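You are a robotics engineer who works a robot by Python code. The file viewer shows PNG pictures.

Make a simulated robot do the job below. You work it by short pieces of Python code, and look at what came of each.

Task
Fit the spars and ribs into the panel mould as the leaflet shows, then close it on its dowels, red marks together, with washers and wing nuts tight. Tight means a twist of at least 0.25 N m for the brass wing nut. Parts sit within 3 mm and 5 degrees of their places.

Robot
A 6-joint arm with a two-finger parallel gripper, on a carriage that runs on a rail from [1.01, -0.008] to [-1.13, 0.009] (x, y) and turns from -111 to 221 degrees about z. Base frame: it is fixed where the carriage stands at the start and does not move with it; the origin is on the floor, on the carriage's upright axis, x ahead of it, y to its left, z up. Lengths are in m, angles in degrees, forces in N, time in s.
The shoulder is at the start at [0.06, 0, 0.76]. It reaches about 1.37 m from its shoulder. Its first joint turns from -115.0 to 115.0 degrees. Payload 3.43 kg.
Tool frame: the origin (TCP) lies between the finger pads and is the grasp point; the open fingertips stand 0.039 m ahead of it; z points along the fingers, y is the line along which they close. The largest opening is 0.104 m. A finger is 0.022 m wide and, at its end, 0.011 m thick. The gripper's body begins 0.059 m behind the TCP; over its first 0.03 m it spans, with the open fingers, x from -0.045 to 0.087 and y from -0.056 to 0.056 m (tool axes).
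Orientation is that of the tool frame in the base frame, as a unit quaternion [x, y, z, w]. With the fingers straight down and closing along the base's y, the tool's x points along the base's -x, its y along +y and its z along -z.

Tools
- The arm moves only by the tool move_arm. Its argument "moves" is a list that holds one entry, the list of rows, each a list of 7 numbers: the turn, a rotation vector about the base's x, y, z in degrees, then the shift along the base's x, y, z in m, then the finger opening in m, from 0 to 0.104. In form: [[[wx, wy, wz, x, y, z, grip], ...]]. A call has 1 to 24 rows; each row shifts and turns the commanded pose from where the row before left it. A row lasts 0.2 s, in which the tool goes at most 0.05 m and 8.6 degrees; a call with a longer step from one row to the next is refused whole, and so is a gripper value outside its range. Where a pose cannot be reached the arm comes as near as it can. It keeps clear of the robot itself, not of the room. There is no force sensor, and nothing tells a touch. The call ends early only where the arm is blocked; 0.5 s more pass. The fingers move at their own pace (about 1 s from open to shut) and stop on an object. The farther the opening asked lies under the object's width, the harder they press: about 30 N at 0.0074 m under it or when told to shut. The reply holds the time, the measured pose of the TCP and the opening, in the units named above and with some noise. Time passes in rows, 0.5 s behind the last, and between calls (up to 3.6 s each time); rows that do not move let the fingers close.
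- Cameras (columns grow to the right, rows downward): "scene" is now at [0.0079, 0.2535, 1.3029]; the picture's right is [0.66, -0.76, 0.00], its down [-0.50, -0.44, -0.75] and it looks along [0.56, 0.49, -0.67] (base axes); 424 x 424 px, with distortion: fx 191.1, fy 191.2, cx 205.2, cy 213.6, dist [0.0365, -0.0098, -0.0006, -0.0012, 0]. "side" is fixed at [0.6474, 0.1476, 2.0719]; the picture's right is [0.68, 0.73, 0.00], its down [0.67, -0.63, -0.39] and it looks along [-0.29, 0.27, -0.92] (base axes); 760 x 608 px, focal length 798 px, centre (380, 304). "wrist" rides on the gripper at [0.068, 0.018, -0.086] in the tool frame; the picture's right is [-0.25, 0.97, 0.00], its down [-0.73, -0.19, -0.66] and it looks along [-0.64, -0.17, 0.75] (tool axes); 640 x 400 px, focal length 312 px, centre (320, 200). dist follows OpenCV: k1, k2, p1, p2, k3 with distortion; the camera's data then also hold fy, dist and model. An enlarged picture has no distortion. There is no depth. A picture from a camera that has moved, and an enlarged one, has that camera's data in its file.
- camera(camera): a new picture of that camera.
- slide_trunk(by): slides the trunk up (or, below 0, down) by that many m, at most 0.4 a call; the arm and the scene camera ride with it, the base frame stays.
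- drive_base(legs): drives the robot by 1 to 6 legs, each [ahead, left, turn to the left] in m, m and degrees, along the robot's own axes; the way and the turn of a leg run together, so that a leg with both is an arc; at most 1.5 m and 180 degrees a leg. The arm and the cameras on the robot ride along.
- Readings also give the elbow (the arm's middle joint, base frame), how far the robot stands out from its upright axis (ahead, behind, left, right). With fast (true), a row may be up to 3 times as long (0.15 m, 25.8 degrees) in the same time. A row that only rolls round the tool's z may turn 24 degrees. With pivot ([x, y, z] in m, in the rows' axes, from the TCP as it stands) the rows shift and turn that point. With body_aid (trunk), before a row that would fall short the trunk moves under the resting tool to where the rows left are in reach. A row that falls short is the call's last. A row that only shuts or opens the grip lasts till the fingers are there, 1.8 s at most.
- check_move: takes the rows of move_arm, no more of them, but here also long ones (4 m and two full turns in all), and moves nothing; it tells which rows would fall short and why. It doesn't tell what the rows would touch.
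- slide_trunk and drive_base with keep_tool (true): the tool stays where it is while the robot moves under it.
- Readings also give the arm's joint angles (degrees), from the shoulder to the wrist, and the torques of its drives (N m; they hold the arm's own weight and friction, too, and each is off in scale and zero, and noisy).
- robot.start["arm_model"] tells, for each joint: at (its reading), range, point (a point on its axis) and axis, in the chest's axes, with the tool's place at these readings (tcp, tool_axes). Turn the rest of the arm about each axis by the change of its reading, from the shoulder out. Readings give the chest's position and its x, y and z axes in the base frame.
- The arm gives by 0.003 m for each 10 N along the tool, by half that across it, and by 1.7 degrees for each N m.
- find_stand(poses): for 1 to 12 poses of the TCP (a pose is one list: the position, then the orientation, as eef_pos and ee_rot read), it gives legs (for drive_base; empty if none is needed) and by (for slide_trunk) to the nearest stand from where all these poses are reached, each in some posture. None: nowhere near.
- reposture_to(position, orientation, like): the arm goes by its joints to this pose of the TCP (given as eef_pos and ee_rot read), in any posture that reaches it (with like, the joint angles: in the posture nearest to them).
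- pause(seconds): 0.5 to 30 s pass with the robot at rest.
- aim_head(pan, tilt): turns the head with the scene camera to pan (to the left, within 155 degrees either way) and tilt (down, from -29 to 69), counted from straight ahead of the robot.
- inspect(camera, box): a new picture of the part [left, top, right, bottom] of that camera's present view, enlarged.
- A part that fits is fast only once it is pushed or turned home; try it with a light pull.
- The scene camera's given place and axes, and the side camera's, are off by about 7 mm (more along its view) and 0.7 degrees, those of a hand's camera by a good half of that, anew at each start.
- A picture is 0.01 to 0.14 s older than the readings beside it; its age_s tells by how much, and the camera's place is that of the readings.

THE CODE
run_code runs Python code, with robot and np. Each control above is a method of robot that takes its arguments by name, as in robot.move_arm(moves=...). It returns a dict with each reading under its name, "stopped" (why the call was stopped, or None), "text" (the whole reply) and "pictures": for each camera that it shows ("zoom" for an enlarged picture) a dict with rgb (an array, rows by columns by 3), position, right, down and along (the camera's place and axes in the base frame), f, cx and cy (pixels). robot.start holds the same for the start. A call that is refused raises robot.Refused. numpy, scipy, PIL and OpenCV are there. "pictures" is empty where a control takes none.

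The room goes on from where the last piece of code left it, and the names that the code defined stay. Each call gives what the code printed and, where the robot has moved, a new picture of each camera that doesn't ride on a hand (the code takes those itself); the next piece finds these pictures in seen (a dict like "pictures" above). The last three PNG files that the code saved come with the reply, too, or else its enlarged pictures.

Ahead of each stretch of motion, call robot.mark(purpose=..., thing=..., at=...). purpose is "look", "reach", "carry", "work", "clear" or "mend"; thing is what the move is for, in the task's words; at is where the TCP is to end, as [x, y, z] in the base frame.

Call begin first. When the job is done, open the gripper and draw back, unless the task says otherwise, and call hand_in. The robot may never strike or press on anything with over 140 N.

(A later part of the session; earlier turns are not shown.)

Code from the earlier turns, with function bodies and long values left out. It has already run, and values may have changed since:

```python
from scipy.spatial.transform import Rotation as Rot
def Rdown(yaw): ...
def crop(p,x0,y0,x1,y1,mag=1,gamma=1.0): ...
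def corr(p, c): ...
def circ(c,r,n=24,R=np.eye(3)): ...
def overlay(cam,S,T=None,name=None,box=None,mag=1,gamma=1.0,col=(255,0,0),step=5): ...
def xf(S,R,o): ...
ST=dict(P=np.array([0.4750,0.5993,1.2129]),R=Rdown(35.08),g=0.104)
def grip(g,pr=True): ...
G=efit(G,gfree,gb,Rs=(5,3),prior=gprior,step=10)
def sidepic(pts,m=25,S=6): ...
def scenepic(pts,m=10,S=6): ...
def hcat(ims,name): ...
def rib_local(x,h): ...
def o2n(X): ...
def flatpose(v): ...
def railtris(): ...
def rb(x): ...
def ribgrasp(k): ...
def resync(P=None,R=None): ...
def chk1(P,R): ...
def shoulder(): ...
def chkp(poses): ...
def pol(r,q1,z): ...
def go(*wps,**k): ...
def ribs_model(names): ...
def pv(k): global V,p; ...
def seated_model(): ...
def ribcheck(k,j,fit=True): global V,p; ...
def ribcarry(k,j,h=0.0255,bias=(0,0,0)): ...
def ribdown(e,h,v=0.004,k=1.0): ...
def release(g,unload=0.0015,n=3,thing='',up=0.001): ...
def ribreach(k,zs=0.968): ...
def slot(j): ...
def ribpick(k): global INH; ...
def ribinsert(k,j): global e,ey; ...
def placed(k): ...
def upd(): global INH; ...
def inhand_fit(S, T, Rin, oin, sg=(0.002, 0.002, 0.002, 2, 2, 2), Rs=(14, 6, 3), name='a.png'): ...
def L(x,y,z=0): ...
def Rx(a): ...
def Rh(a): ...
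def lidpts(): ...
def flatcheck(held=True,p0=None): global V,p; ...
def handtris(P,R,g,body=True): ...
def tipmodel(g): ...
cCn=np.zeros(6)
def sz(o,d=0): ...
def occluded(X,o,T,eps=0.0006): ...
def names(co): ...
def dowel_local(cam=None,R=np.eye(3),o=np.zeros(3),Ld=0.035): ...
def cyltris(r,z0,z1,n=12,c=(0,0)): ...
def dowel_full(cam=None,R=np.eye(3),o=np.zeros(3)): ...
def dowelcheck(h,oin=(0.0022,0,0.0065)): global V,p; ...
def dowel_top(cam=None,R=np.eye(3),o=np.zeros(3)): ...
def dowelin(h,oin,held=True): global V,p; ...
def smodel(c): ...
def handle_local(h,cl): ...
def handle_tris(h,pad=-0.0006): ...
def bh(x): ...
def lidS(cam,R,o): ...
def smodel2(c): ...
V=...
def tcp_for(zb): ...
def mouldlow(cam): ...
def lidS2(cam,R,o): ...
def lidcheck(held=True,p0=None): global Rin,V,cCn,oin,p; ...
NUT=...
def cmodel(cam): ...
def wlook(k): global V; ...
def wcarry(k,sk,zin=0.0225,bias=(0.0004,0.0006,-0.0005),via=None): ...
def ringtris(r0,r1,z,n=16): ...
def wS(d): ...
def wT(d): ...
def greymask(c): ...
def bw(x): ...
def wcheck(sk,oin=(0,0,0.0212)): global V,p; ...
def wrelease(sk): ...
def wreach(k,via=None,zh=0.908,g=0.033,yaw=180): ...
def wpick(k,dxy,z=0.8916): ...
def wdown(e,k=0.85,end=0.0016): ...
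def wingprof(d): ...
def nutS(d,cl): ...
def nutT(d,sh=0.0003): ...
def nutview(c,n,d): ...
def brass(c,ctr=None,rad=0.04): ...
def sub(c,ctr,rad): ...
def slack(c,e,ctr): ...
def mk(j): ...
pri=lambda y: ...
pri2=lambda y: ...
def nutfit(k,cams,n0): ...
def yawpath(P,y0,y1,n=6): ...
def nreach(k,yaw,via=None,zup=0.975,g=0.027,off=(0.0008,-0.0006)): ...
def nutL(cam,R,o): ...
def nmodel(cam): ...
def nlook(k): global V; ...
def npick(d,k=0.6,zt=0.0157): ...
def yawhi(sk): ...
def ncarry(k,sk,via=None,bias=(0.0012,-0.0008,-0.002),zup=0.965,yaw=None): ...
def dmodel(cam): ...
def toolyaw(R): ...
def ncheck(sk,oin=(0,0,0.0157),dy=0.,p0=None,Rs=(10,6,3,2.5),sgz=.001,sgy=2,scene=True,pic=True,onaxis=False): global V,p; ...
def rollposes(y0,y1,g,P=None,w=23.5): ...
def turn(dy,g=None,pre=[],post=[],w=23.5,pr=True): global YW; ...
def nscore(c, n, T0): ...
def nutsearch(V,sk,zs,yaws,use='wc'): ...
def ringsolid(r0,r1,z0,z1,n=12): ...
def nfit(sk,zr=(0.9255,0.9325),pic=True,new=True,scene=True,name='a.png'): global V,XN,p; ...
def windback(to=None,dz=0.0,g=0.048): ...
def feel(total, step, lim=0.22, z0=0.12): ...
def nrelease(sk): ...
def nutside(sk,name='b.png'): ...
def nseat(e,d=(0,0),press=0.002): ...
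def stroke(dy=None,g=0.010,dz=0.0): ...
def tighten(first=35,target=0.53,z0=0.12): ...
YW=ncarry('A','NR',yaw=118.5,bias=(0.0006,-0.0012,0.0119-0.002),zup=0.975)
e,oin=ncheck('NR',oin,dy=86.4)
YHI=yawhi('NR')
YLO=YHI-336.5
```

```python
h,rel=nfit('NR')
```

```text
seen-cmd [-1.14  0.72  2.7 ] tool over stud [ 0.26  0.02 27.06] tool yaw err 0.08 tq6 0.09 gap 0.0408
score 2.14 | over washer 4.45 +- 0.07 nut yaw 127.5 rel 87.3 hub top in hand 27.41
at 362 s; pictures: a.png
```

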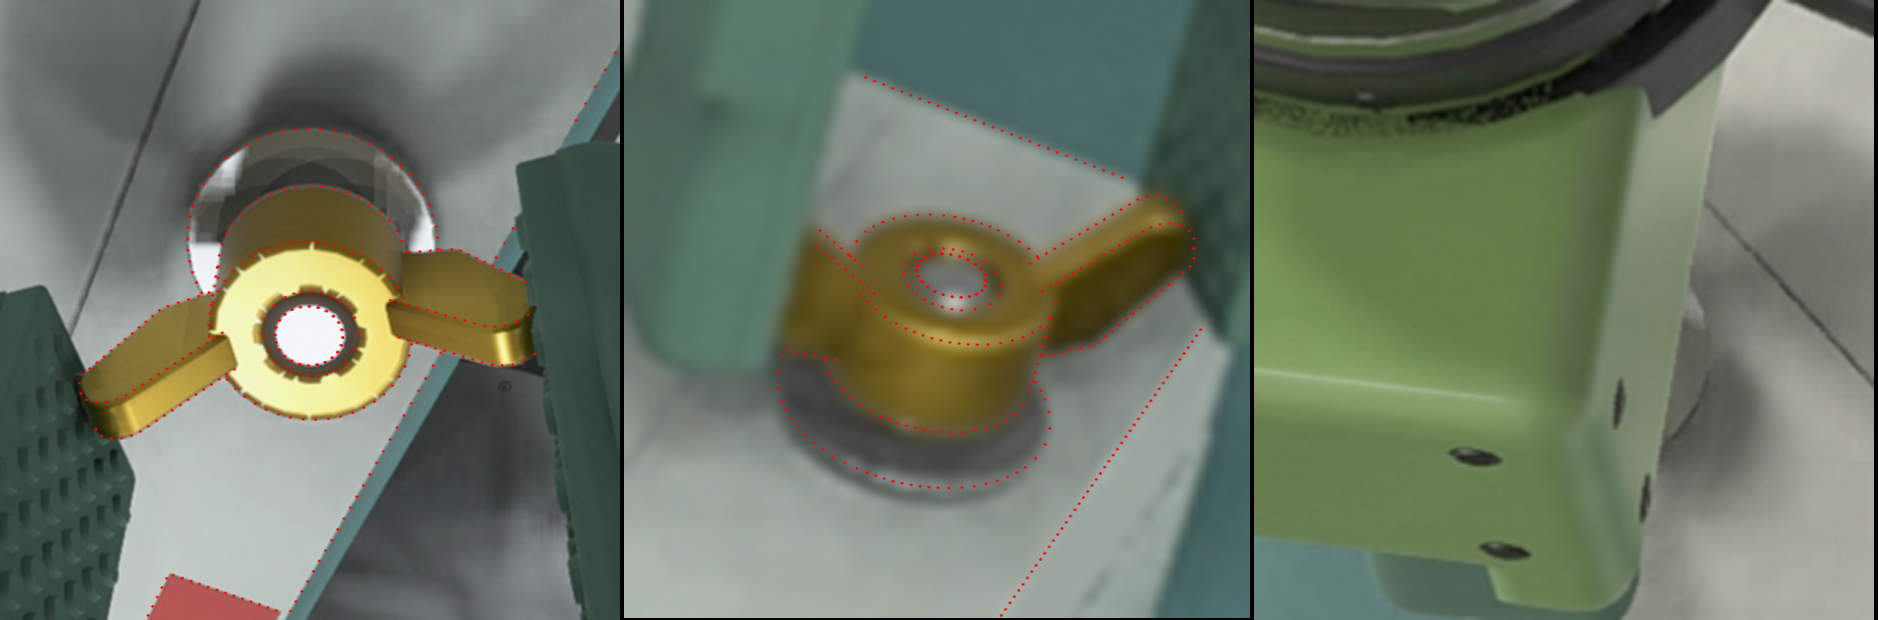

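```python
def tohub(yto,z=0.9435):
    global YW
    P0=ST['P'].copy();dz=z-P0[2]
    pre=[(P0,ST['R'],0.049),(P0+[0,0,dz*0.45],Rdown(YW+4),0.049),(P0+[0,0,dz],Rdown(YW+12),0.049)]
    YW+=12;turn(yto-YW,pre=pre)
    r=turn(YLO-YW,pre=[(ST['P'].copy(),ST['R'],0.010)])
    assert 0.015<r['finger_gap']<0.0188 and r['joint torques'][6]-0.12<0.2,'check'
tohub(83.0)
r=stroke()
```

```text
t 365.5 rows 13 stop None cmd [0.2775 0.3134 0.9435] err mm [-1.7  1.2  1.2] deg [-0.06  0.41 -0.06] gap 0.0483 
   q [15.1, 25.6, 0.0, 124.4, 0.3, 30.3, -56.7] tq [4.98, -44.44, 0.65, -4.17, -0.38, -0.56, 0.15] chest z 0.9338
t 369.2 rows 12 stop None cmd [0.2775 0.3134 0.9435] err mm [-2.9  1.3  1.2] deg [-0.15  0.07  0.04] gap 0.0168 
   q [15.0, 25.6, 0.0, 124.6, -0.1, 30.0, 166.5] tq [4.58, -47.31, 1.0, -10.07, -0.38, -2.14, -0.04] chest z 0.9338
t 374.2 rows 17 stop None cmd [0.2775 0.3134 0.9435] err mm [-2.1  1.9  0.5] deg [-0.34 -0.05  0.2 ] gap 0.048 
   q [14.8, 25.5, 0.0, 124.5, -0.7, 30.0, -169.4] tq [5.29, -44.6, 0.68, -5.34, -0.37, -0.56, 0.05] chest z 0.9338
t 379.1 rows 17 stop None cmd [0.2775 0.3134 0.9435] err mm [-1.3  2.1 -0.2] deg [-0.12  0.32  0.04] gap 0.0168 
   q [15.0, 25.7, 0.0, 124.6, 0.0, 29.9, 166.5] tq [4.62, -46.96, 1.28, -9.15, -0.22, -1.57, -0.11] chest z 0.9338
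at 379 s; pictures: scene, side
```

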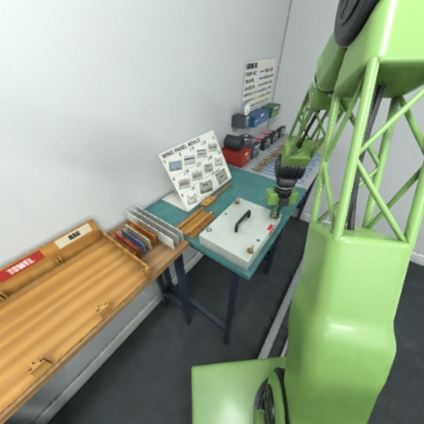

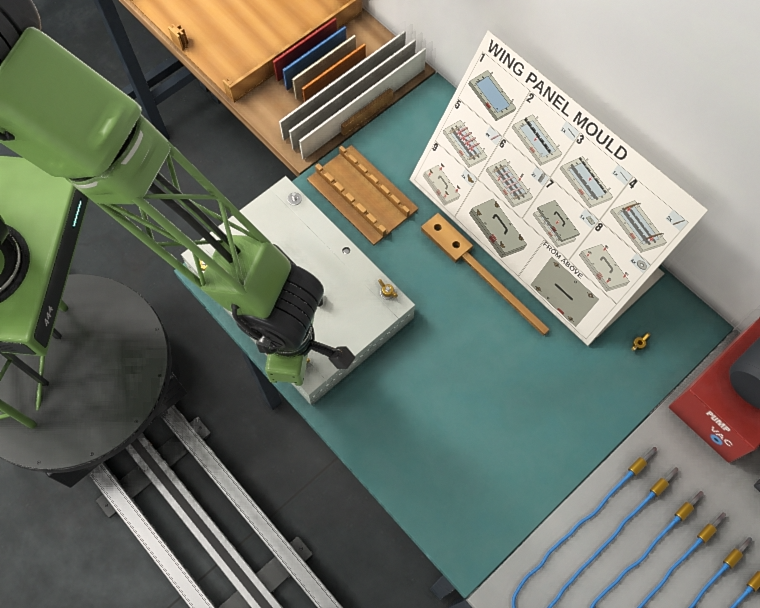

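```python
h,rel=nfit('NR')
```

```text
seen-cmd [-0.73  1.08  0.48] tool over stud [ 0.67  0.38 13.11] tool yaw err 0.2 tq6 -0.11 gap 0.0168
score 2.22 | over washer 2.76 +- 0.09 nut yaw 64.8 rel 24.5 hub top in hand 15.15
at 379 s; pictures: a.png
```

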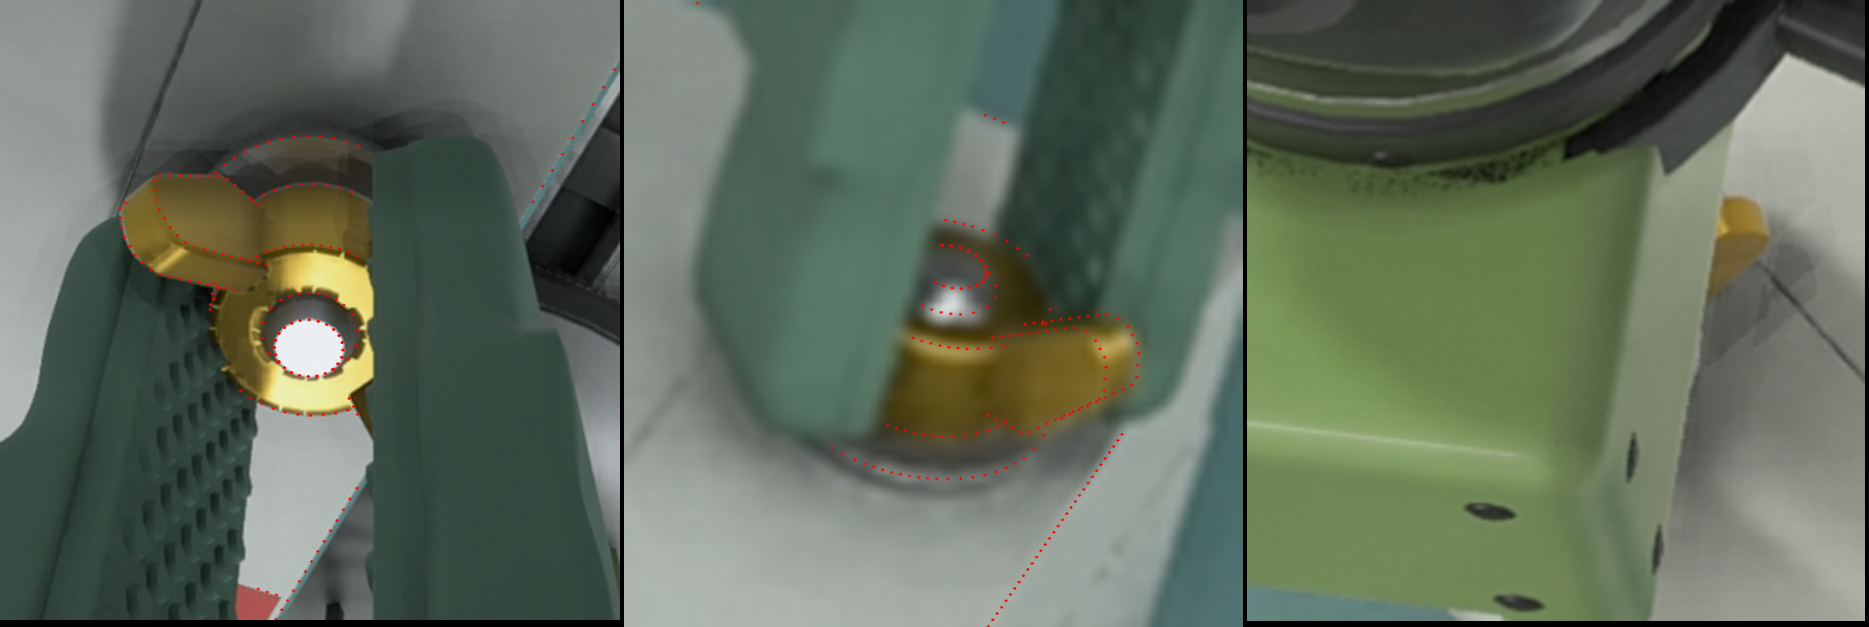

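```python
def windback(to=None,dz=0.0,g=0.048,dxy=(0,0)):
    to=YHI if to is None else to
    pre=[(ST['P'].copy(),ST['R'],g)]
    global YW
    if dz or any(dxy): pre.append((ST['P']+[dxy[0],dxy[1],dz],Rdown(YW+6),g));YW+=6
    return turn(to-YW,pre=pre)
def stroke(dy=None,g=0.010,dz=0.0,dxy=(0,0)):
    windback(dz=dz,dxy=dxy)
    r=turn((YLO-YW) if dy is None else dy,pre=[(ST['P'].copy(),ST['R'],g)])
    assert 0.015<r['finger_gap']<0.0188 and r['joint torques'][6]-0.12<0.2,'check'
    return r
YHI-=0.5;YLO-=1.0
r=stroke(dxy=(-0.0005,-0.0003))
```

```text
t 384.3 rows 18 stop None cmd [0.277  0.3131 0.9435] err mm [-0.6  1.2  1.9] deg [-0.34 -0.05  0.  ] gap 0.048 
   q [14.9, 25.5, 0.0, 124.7, -0.6, 29.9, -169.0] tq [5.33, -44.26, 0.41, -4.52, -0.25, -0.62, 0.0] chest z 0.9338
t 389.4 rows 17 stop None cmd [0.277  0.3131 0.9435] err mm [-1.5  0.6 -0.3] deg [-0.18 -0.18 -0.3 ] gap 0.0168 
   q [15.0, 25.6, 0.0, 124.7, -0.3, 29.8, 168.1] tq [3.92, -46.33, 1.25, -8.37, -0.16, -1.53, 0.03] chest z 0.9338
at 389 s; pictures: scene, side
```

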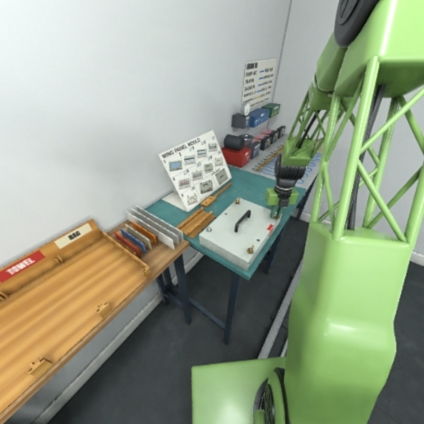

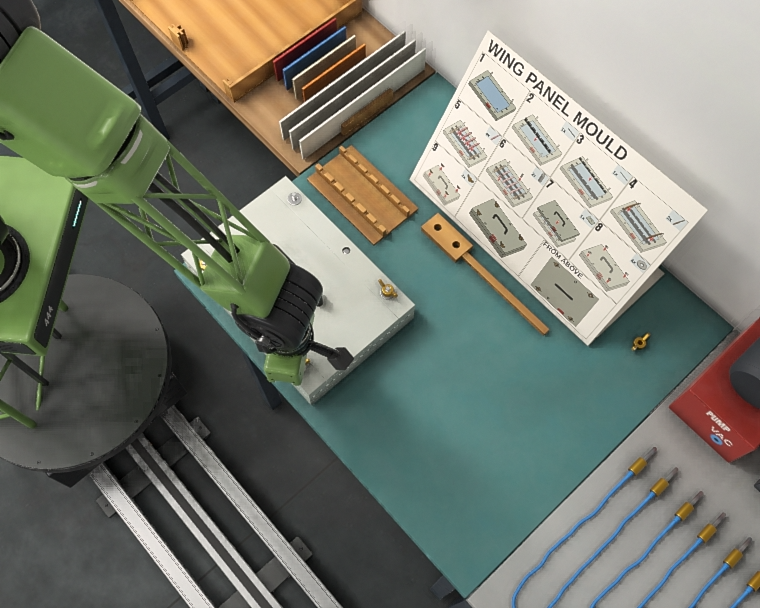

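```python
h,rel=nfit('NR')
```

```text
seen-cmd [-0.97  0.85  0.22] tool over stud [-0.07 -0.15 12.85] tool yaw err -0.17 tq6 0.03 gap 0.0168
score 1.92 | over washer 0.83 +- 0.1 nut yaw 66.0 rel 27.0 hub top in hand 16.83
at 389 s; pictures: a.png
```

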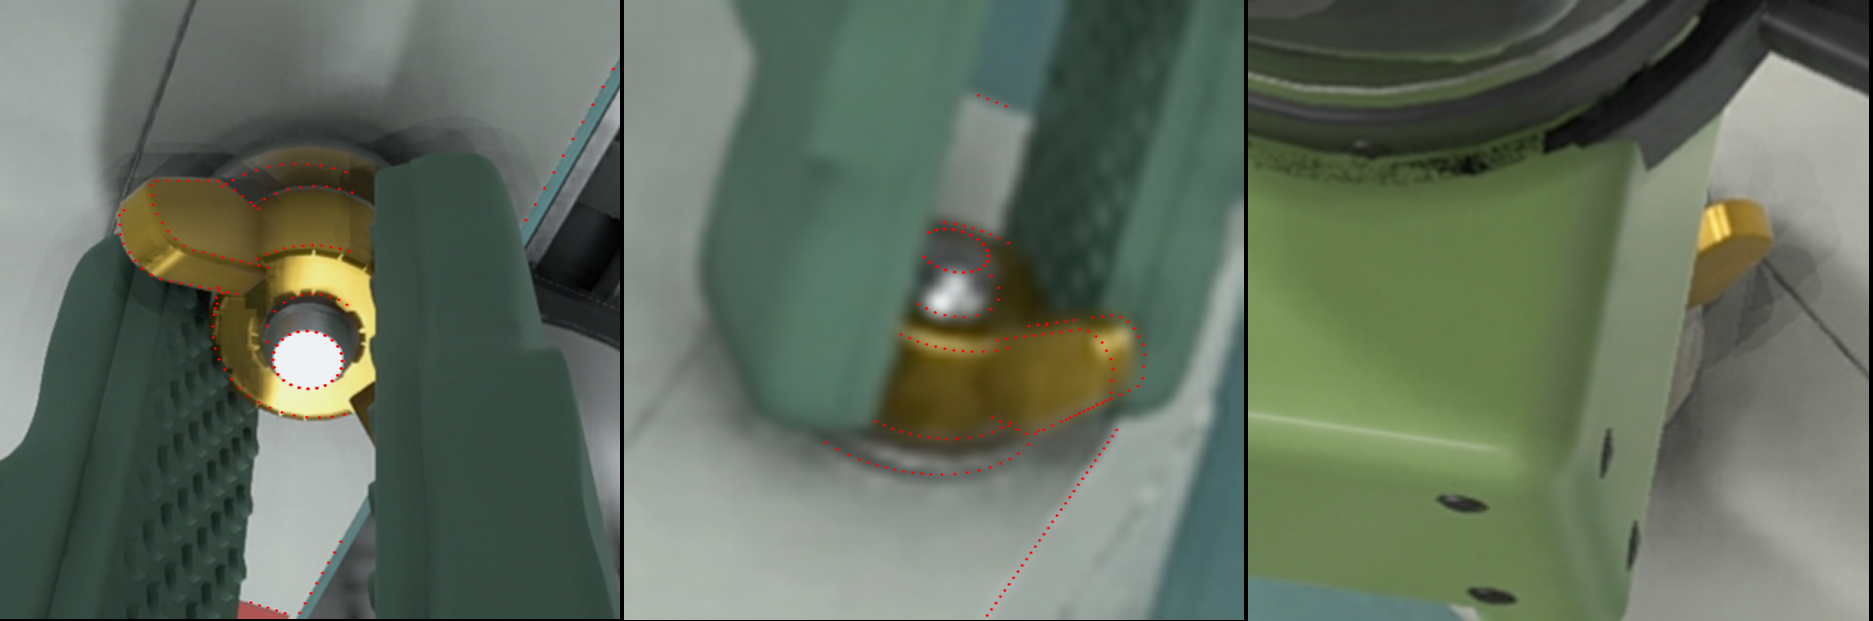

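```python
def tighten(firsts=(35,),target=0.53,z0=0.12):
    windback();r=turn(-firsts[0],pre=[(ST['P'].copy(),ST['R'],0.010)])
    for f in firsts[1:]:
        if r['joint torques'][6]-z0>0.15: break
        r=turn(-f)
    for i in range(24):
        tq=r['joint torques'][6]-z0
        if tq>=target-0.08: break
        d=14 if tq<0.12 else float(np.clip((target-tq)/0.024,4,14))
        if YW-d<YLO: print('end of travel');break
        r=turn(-d,pr=False,w=47.)
        er=(toolyaw(Rot.from_quat(r['ee_rot']).as_matrix())-YW+180)%360-180
        print('t',r['t'],'YW',round(YW,1),'tq6',r['joint torques'][6],'gap',r['finger_gap'],'yaw err',round(er,2),r['stopped'])
        if r['stopped'] or r['finger_gap']>0.0205: break
tighten((48,152))
```

```text
t 394.5 rows 17 stop None cmd [0.277  0.3131 0.9435] err mm [-0.   1.7  1.1] deg [-0.1  -0.13  0.  ] gap 0.0477 
   q [14.9, 25.5, 0.0, 124.6, -0.5, 29.8, -168.9] tq [5.26, -44.58, 0.52, -4.58, -0.13, -0.59, 0.1] chest z 0.9338
t 396.3 rows 5 stop None cmd [0.277  0.3131 0.9435] err mm [0.5 1.2 1.1] deg [-0.25 -0.05  0.11] gap 0.0169 
   q [14.9, 25.6, 0.0, 124.7, -0.6, 29.7, -121.1] tq [5.76, -46.21, 1.29, -3.38, -0.26, 0.07, 0.15] chest z 0.9338
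t 398.4 rows 8 stop None cmd [0.277  0.3131 0.9435] err mm [-2.1  1.1 -0.5] deg [ 0.23 -0.01  0.01] gap 0.0169 
   q [15.0, 25.6, 0.0, 124.8, 0.3, 29.6, 30.2] tq [4.95, -47.33, 0.51, -7.7, -0.14, -0.72, 0.06] chest z 0.9338
t 399.6 YW -17.9 tq6 0.24 gap 0.0172 yaw err 0.3 None
t 400.2 YW -31.9 tq6 0.5 gap 0.0177 yaw err 1.05 None
t 400.7 YW -38.2 tq6 0.74 gap 0.0179 yaw err 1.32 None
at 401 s; pictures: scene, side
```

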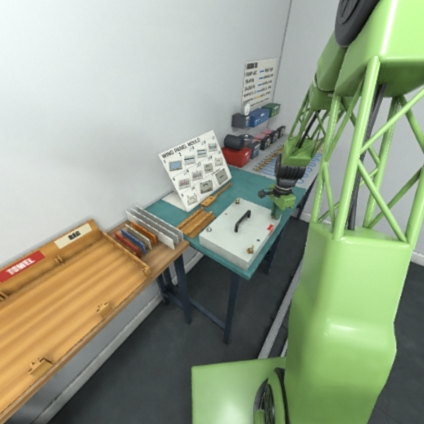

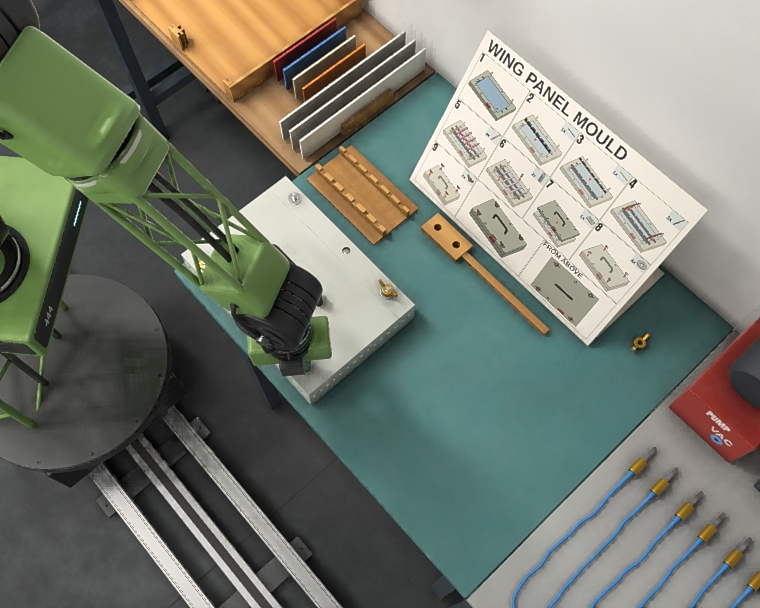

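```python
h,rel=nfit('NR')
```

```text
seen-cmd [-1.11  1.24  0.64] tool over stud [-0.21  0.24 13.27] tool yaw err 1.24 tq6 0.74 gap 0.0179
score 2.08 | over washer 0.15 +- 0.11 nut yaw 174.9 rel 31.8 hub top in hand 17.93
at 401 s; pictures: a.png
```

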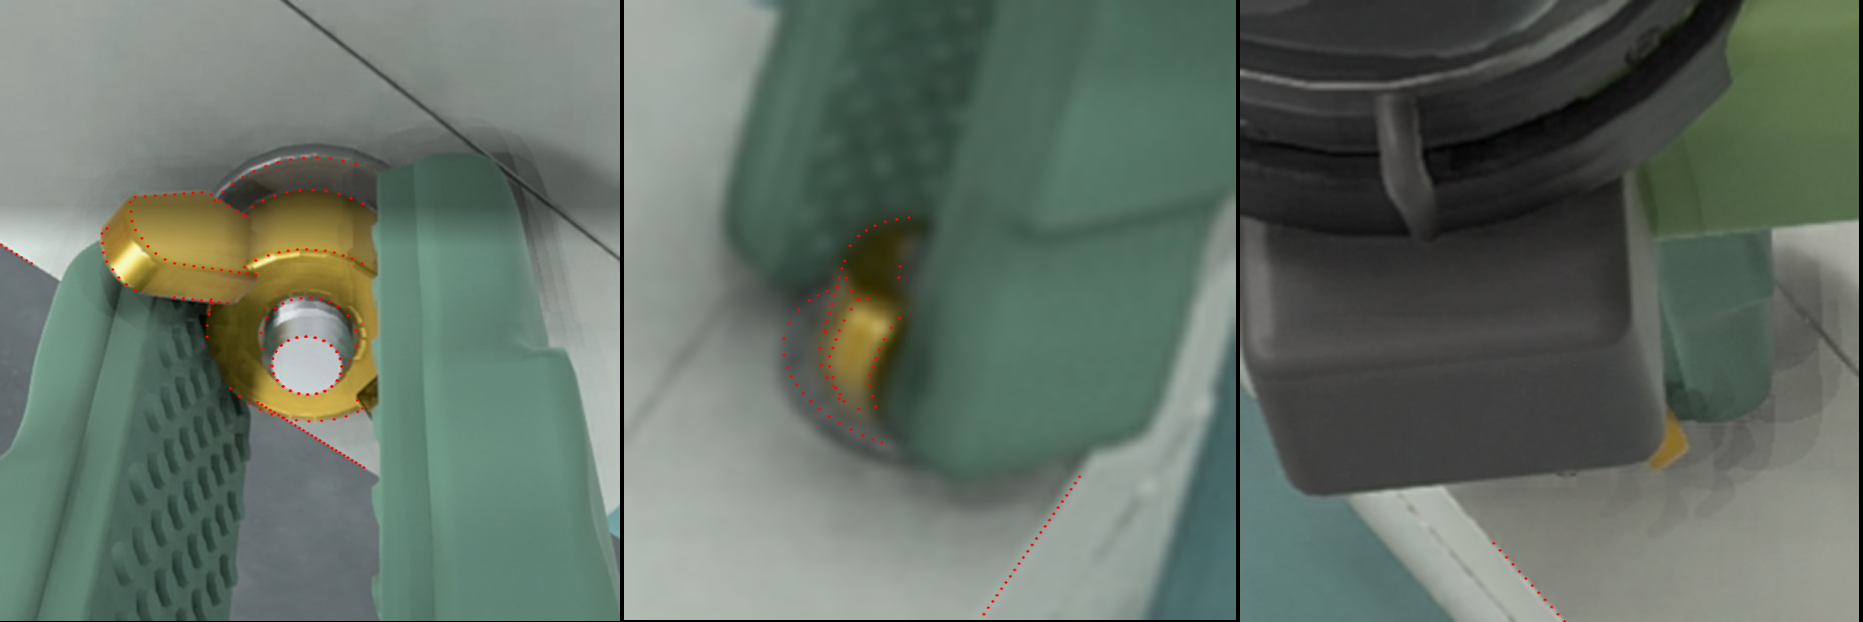

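```python
Pw=V['P']+[0,0,0.2145];az=np.radians(np.degrees(np.arctan2(Pw[1]-0.043,Pw[0]+0.2687)));ax=np.array([-np.sin(az),np.cos(az),0]);fw=np.array([np.cos(az),np.sin(az),0])
Rc=np.stack([fw,np.array([0,0,1.]),ax],1)
def housing(Pw,ax,Rc,r=0.05,a=-0.05,b_=0.05): return np.concatenate([circ(Pw+ax*t,r,32,Rc) for t in(a,b_)])
ps=sidepic([Pw+[a,b_,c] for a in(-.11,.11) for b_ in(-.11,.11) for c in(-0.2,0.05)],5,S=4)
pc=corr(corr(scenepic([Pw+[a,b_,c] for a in(-.11,.11) for b_ in(-.11,.11) for c in(-0.25,0.05)]),G['cC0']),cCn)
S=np.concatenate([housing(Pw,ax,Rc),circ(V['P']+[0,0,0.12],0.04,32)])
hcat([overlay(ps,S,None,mag=900/ps['rgb'].shape[0]),overlay(pc,S,None,mag=900/pc['rgb'].shape[0])],'a.png')
ps3=sidepic([(0.50,0.66,0.86),(0.62,0.66,0.86),(0.50,0.86,1.15),(0.70,0.95,0.86),(0.62,0.86,1.15)],5,S=5)
pc3=corr(corr(scenepic([(0.45,0.66,0.86),(0.66,0.66,0.86),(0.45,0.86,1.15),(0.70,0.95,0.86),(0.62,0.86,1.15)]),G['cC0']),cCn)
E=np.array([[(0.549,0.691,0.86),(0.549,0.84,1.125)]])
hcat([overlay(ps3,E,None),overlay(pc3,E,None,mag=1.5)],'b.png');print(ps3['rgb'].shape,pc3['rgb'].shape)
```

```text
(1155, 1060, 3) (498, 384, 3)
at 401 s; pictures: a.png, b.png
```

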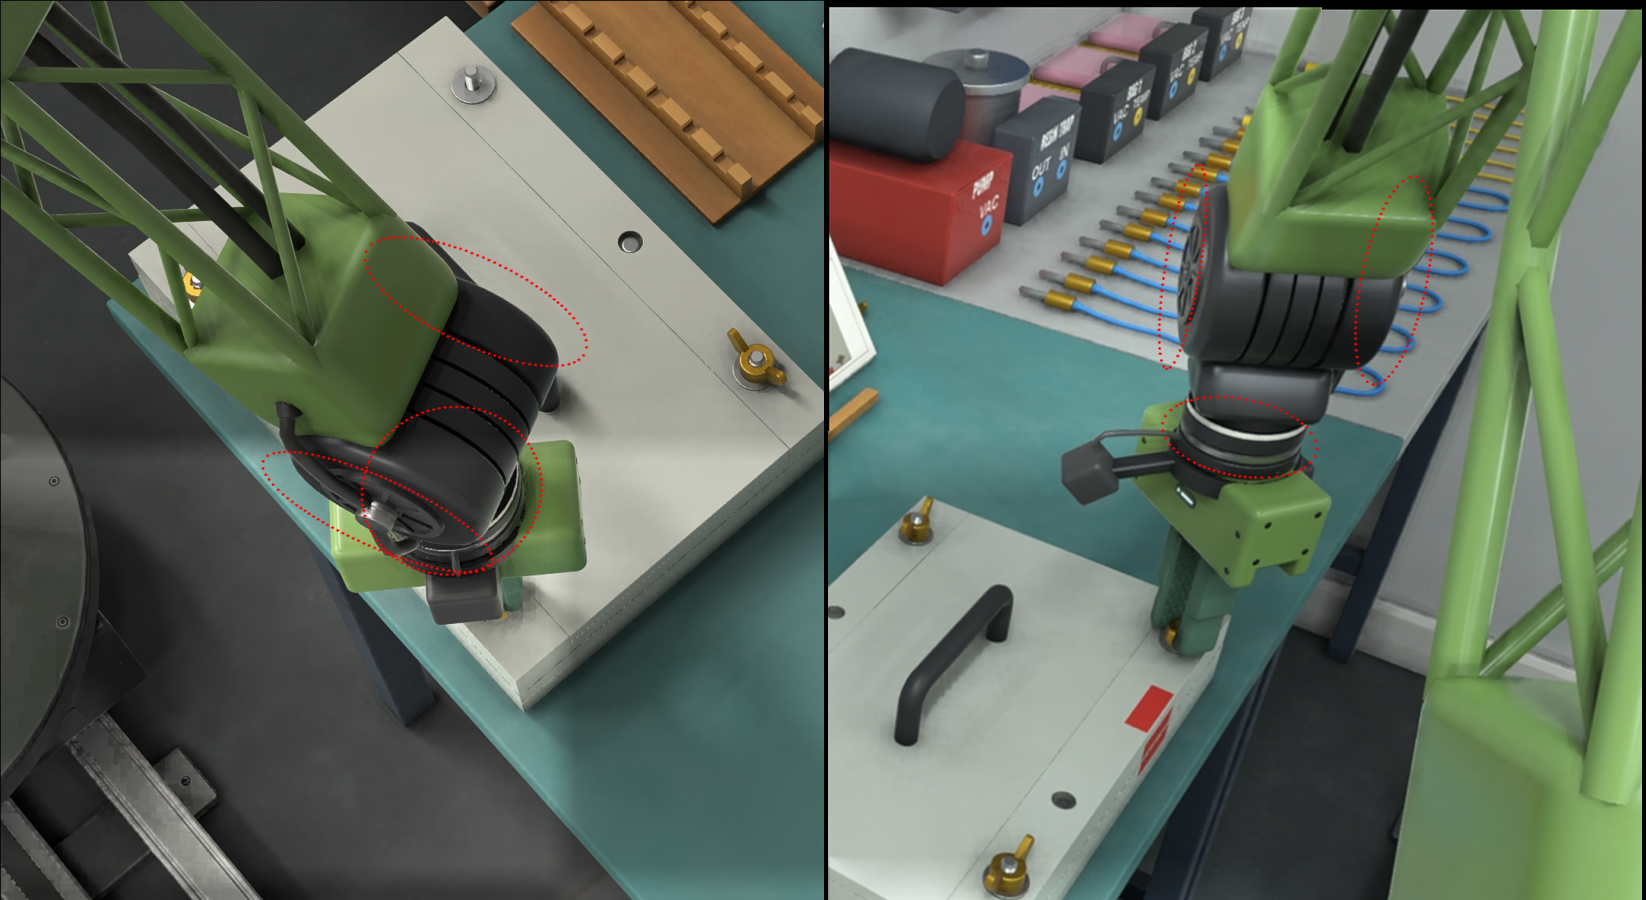

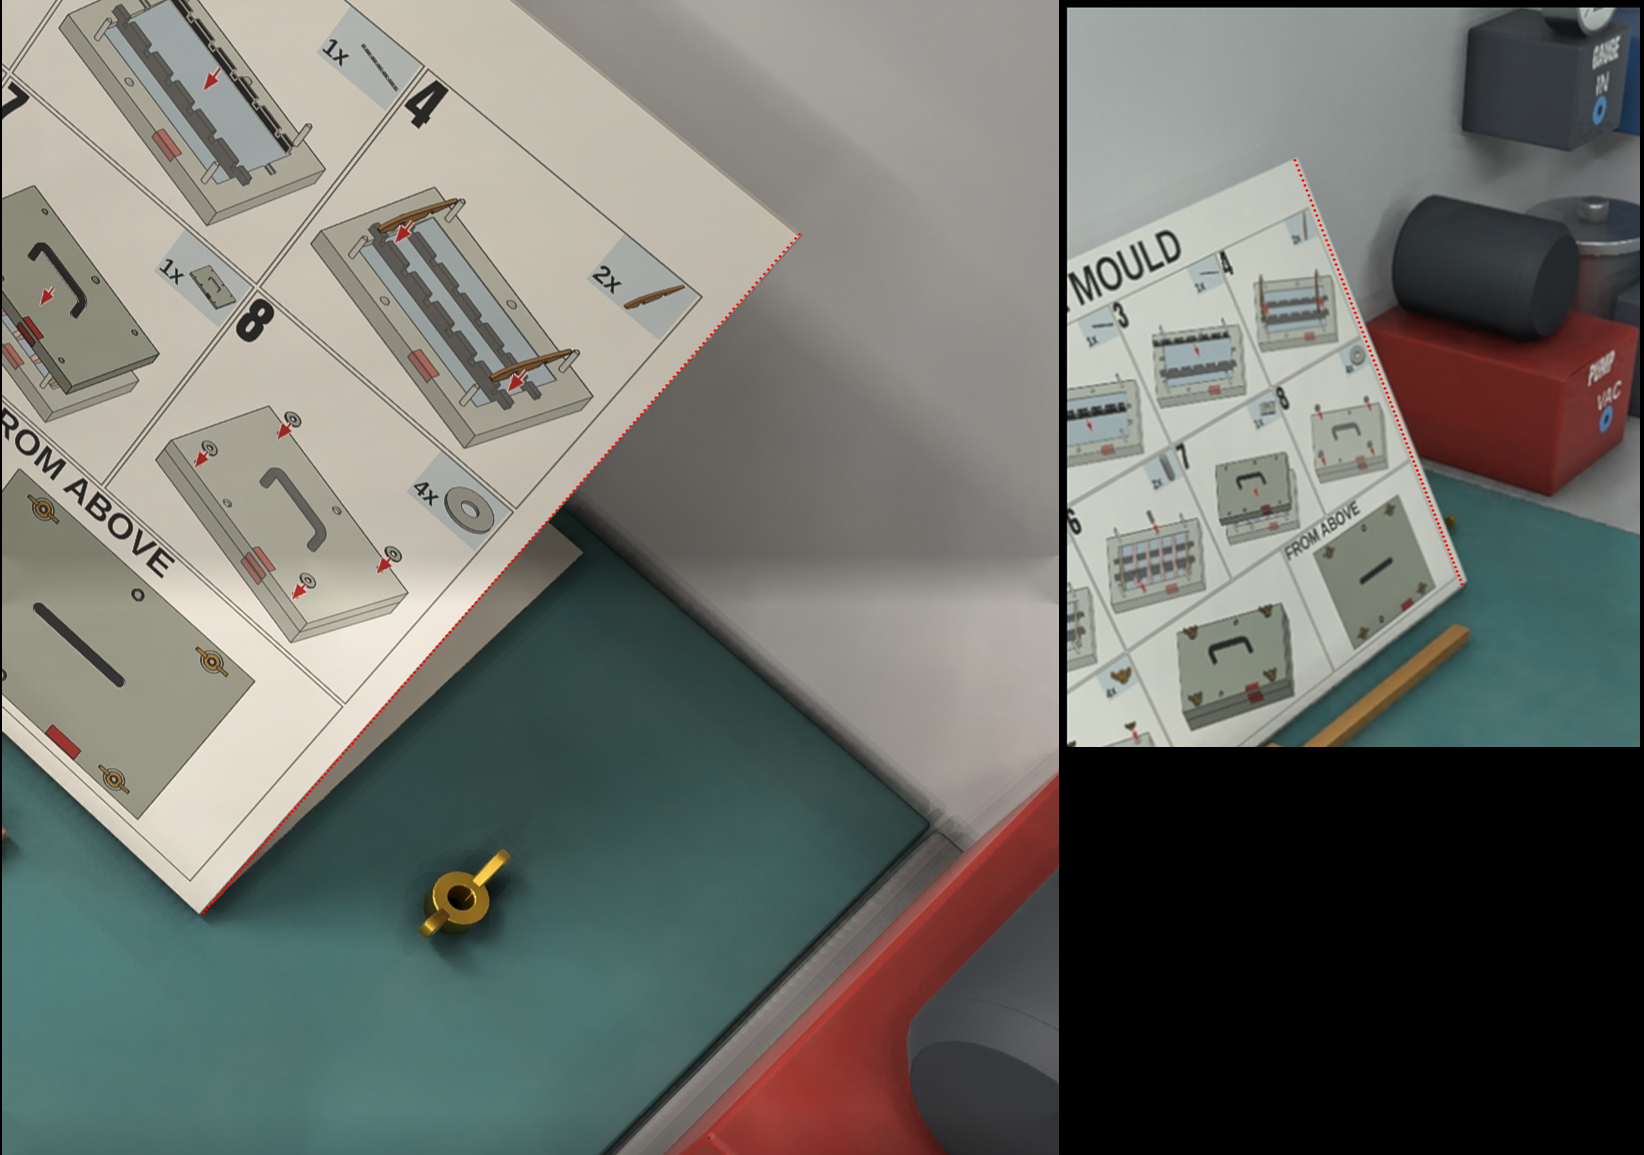

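```python
ps4=sidepic([(0.66,0.66,0.86),(0.85,0.66,0.86),(0.66,0.9,1.05),(0.85,0.9,1.05),(0.85,0.66,1.05)],5,S=5)
pc4=corr(corr(scenepic([(0.6,0.66,0.86),(0.9,0.6,0.86),(0.6,0.9,1.1),(0.9,0.9,1.1),(0.9,0.6,1.05)]),G['cC0']),cCn)
n=NUT['D'];Rd=Rdown(179.6);Pd=np.r_[n[:2],0.8985]
def boxedges(lo,hi):
    c=np.array([[(lo,hi)[i>>k&1][k] for k in range(3)] for i in range(8)])
    return np.array([[c[i],c[i|1<<k]] for i in range(8) for k in range(3) if not i>>k&1])
E=xf(np.concatenate([boxedges((0.05,-0.002,-.125),(.09,.038,-.066)),boxedges((-.045,-.02,-.11),(0,.02,-.06))]),Rd,Pd)
wall=np.array([[(0.705,y,0.86),(0.705,y,1.05)] for y in(0.71,0.755)]+[[(0.705,0.71,z),(0.705,0.755,z)] for z in(0.86,0.96,1.05)])
hcat([overlay(ps4,np.concatenate([E,wall]),None,mag=0.9),overlay(pc4,np.concatenate([E,wall]),None,mag=2)],'a.png');print(ps4['rgb'].shape,pc4['rgb'].shape)
```

```text
(1240, 685, 3) (456, 492, 3)
at 401 s; pictures: a.png
```

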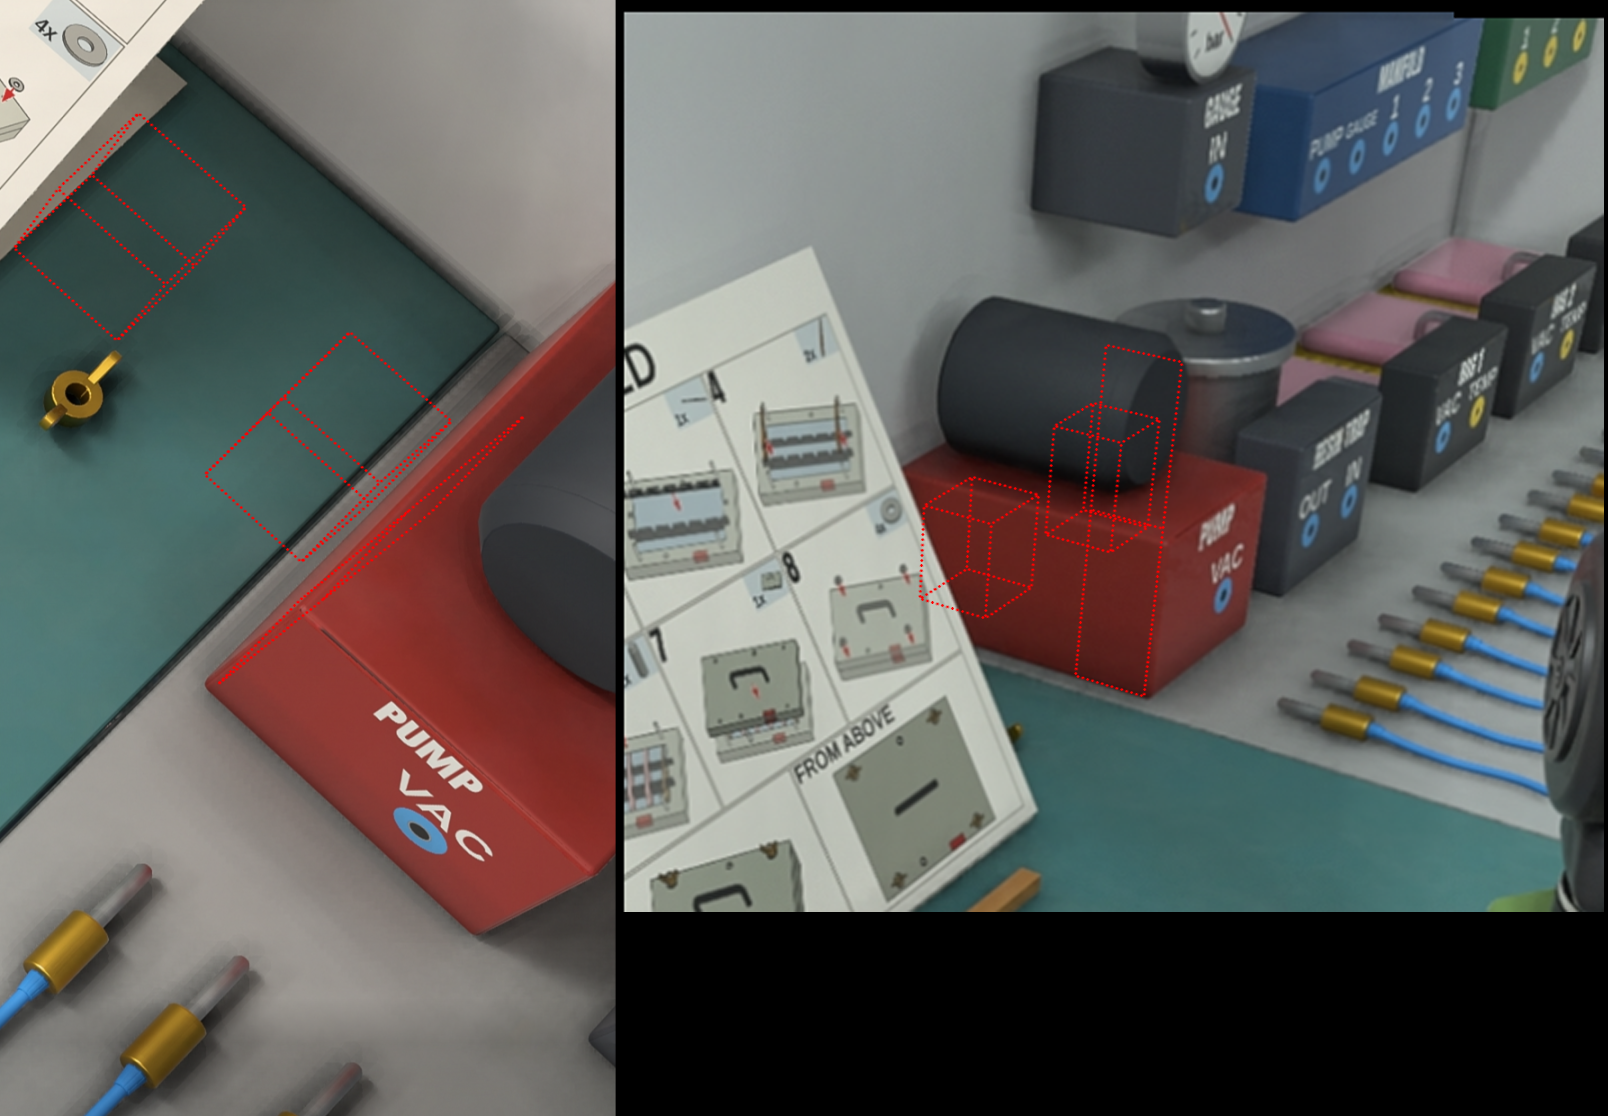

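```python
nrelease('NR')
n=NUT['D'];P0=ST['P'].copy()
robot.mark(purpose='reach',thing='wing nut',at=[float(n[0]),float(n[1]),0.8985])
go(((P0[0],P0[1],0.985),None,None,0.025),((0.37,0.40,0.99),Rdown(35),0.049),((0.48,0.51,0.99),Rdown(110),0.049),((0.592,0.635,0.985),Rdown(179.6),0.049),((n[0]+0.002,n[1]-0.03,0.965),None,0.049,0.03),((n[0]+0.0018,n[1]-0.0013,0.945),None,0.049,0.02),((n[0]+0.0018,n[1]-0.0013,0.925),None,0.049,0.012),rnd=0.02,w=8.4)
```

```text
t 402.0 rows 1 stop None cmd [0.277  0.3131 0.9435] err mm [-1.5  1.5  1.7] deg [-0.04 -0.11 -0.27] gap 0.0266 
   q [15.0, 25.5, 0.0, 124.7, -0.1, 29.8, 65.2] tq [5.13, -44.36, 0.34, -4.24, -0.34, -0.56, 0.08] chest z 0.9338
t 406.2 rows 18 stop None cmd [0.4517 0.4817 0.99  ] err mm [-1.6  1.5  1.9] deg [-0.25  0.4   0.14] gap 0.049 
   q [10.0, 37.2, 0.0, 91.0, -0.2, 52.2, -59.1] tq [4.98, -61.08, 1.07, -9.54, -0.39, -0.47, 0.1] chest z 0.9338
t 410.0 rows 18 stop None cmd [0.6041 0.7502 0.925 ] err mm [-0.7  2.1  4.2] deg [-0.34  0.12 -0.29] gap 0.049 
   q [2.4, 69.4, 0.0, 25.1, -0.2, 85.8, -140.2] tq [5.12, -84.21, 1.03, -11.88, -0.28, -0.56, 0.22] chest z 0.9337
at 410 s; pictures: scene, side
```

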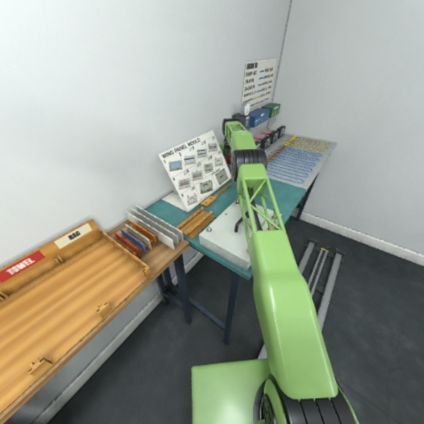

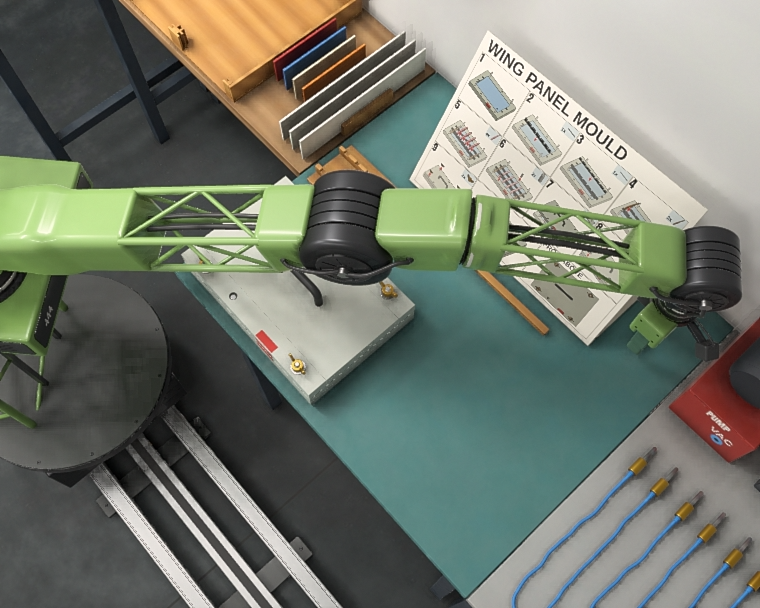

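```python
d=nlook('D')
ps3=sidepic([(0.50,0.66,0.86),(0.72,0.66,0.86),(0.50,0.86,1.15),(0.72,0.86,1.15)],5,S=4)
pc3=corr(corr(scenepic([(0.45,0.66,0.86),(0.72,0.66,0.86),(0.45,0.86,1.2),(0.72,0.66,1.2)]),G['cC0']),cCn)
hcat([crop(ps3,0,0,2000,2000,900/ps3['rgb'].shape[0]),crop(pc3,0,0,2000,2000,900/pc3['rgb'].shape[0])],'b.png')
```

```text
seen-cmd [-0.76  1.93  2.73] [-0.3   0.16 -0.1 ] to nut [ 1.04  0.63 57.08] readings [ 1.1  0.8 58.6] [ 1.6  0.2 57.1]
at 410 s; pictures: a.png, b.png
```

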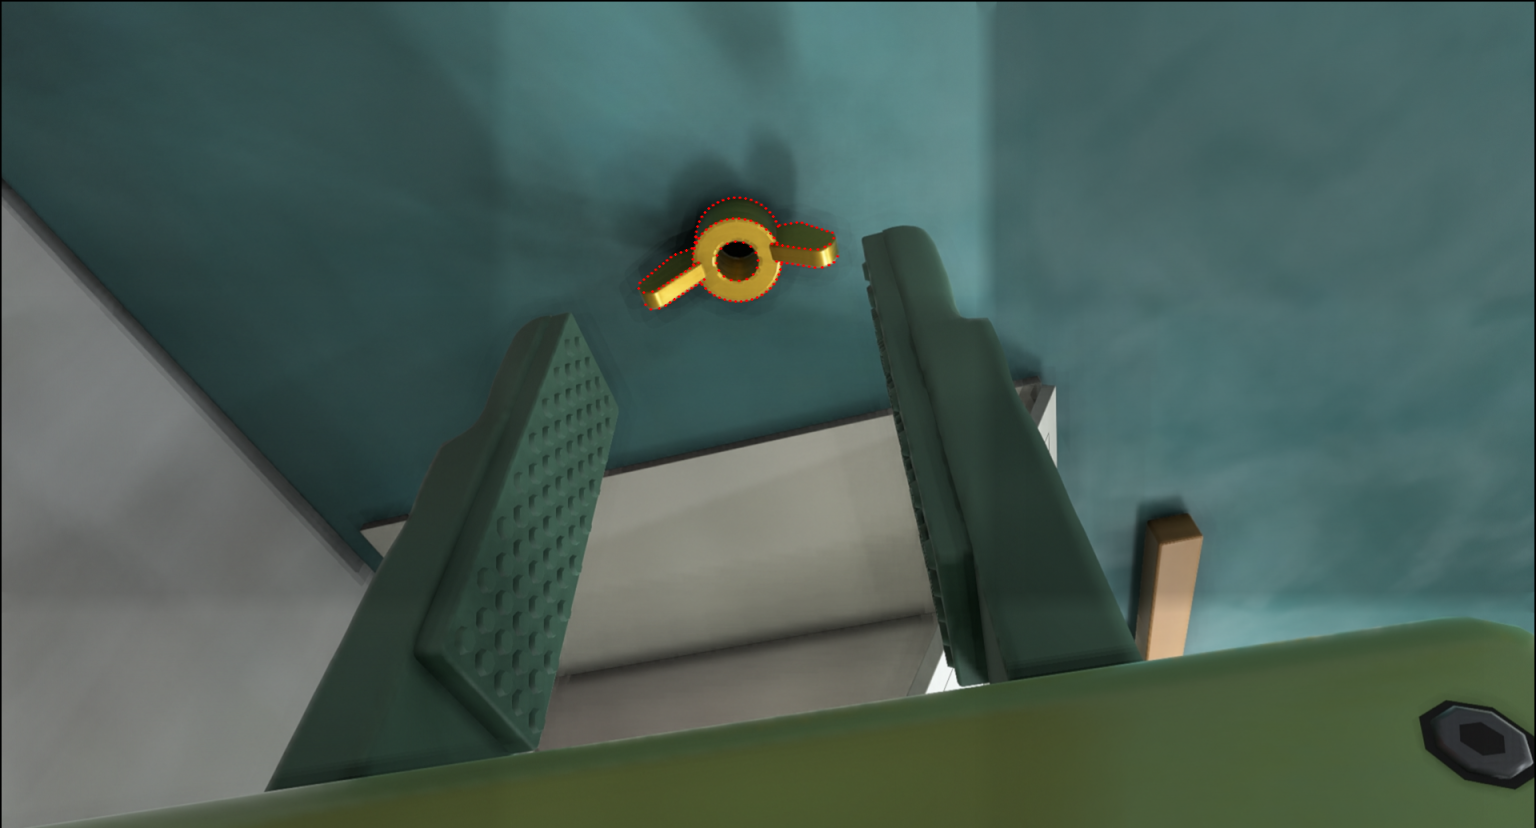

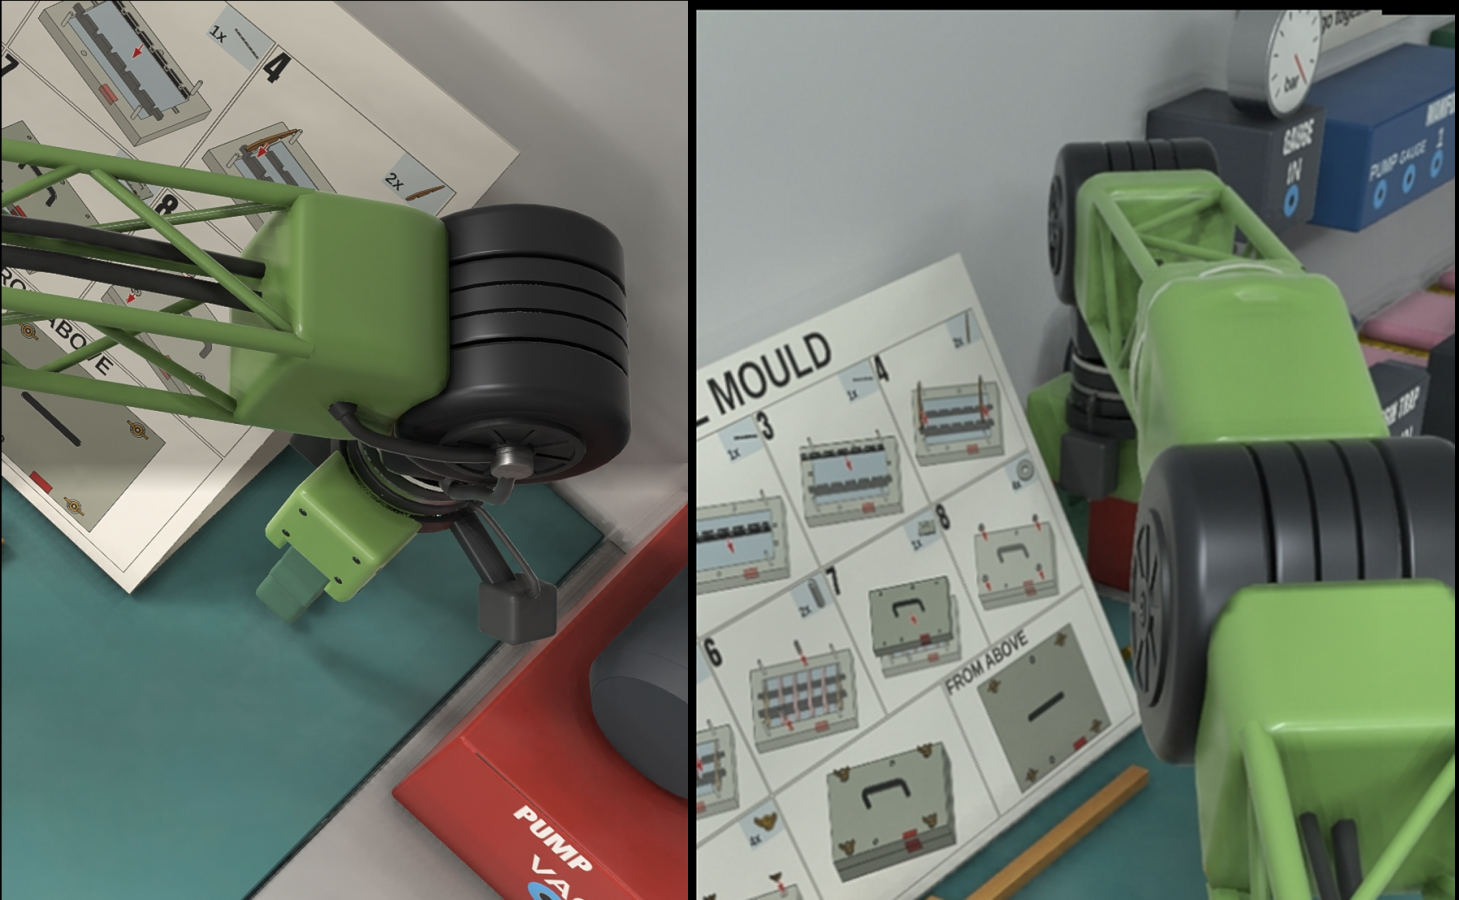

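```python
P0=ST['P'].copy()
go((P0+[-0.0007,-0.0005,-(0.0574-0.0272)],None,ST['g'],0.01))
r=grip(0.0345)
```

```text
t 411.7 rows 6 stop None cmd [0.6034 0.7497 0.8948] err mm [-1.6  1.1  2. ] deg [-0.34  0.12 -0.29] gap 0.049 
   q [2.4, 69.1, 0.0, 29.5, -0.2, 81.6, -140.2] tq [5.27, -82.88, 1.17, -11.66, -0.31, -0.38, 0.16] chest z 0.9338
t 412.7 rows 1 stop None cmd [0.6034 0.7497 0.8948] err mm [-1.7  1.1  2.1] deg [-0.34  0.12 -0.29] gap 0.0408 
   q [2.4, 69.1, 0.0, 29.5, -0.2, 81.6, -140.2] tq [4.85, -82.73, 0.59, -12.19, -0.41, -0.53, 0.1] chest z 0.9338
at 413 s; pictures: scene, side
```

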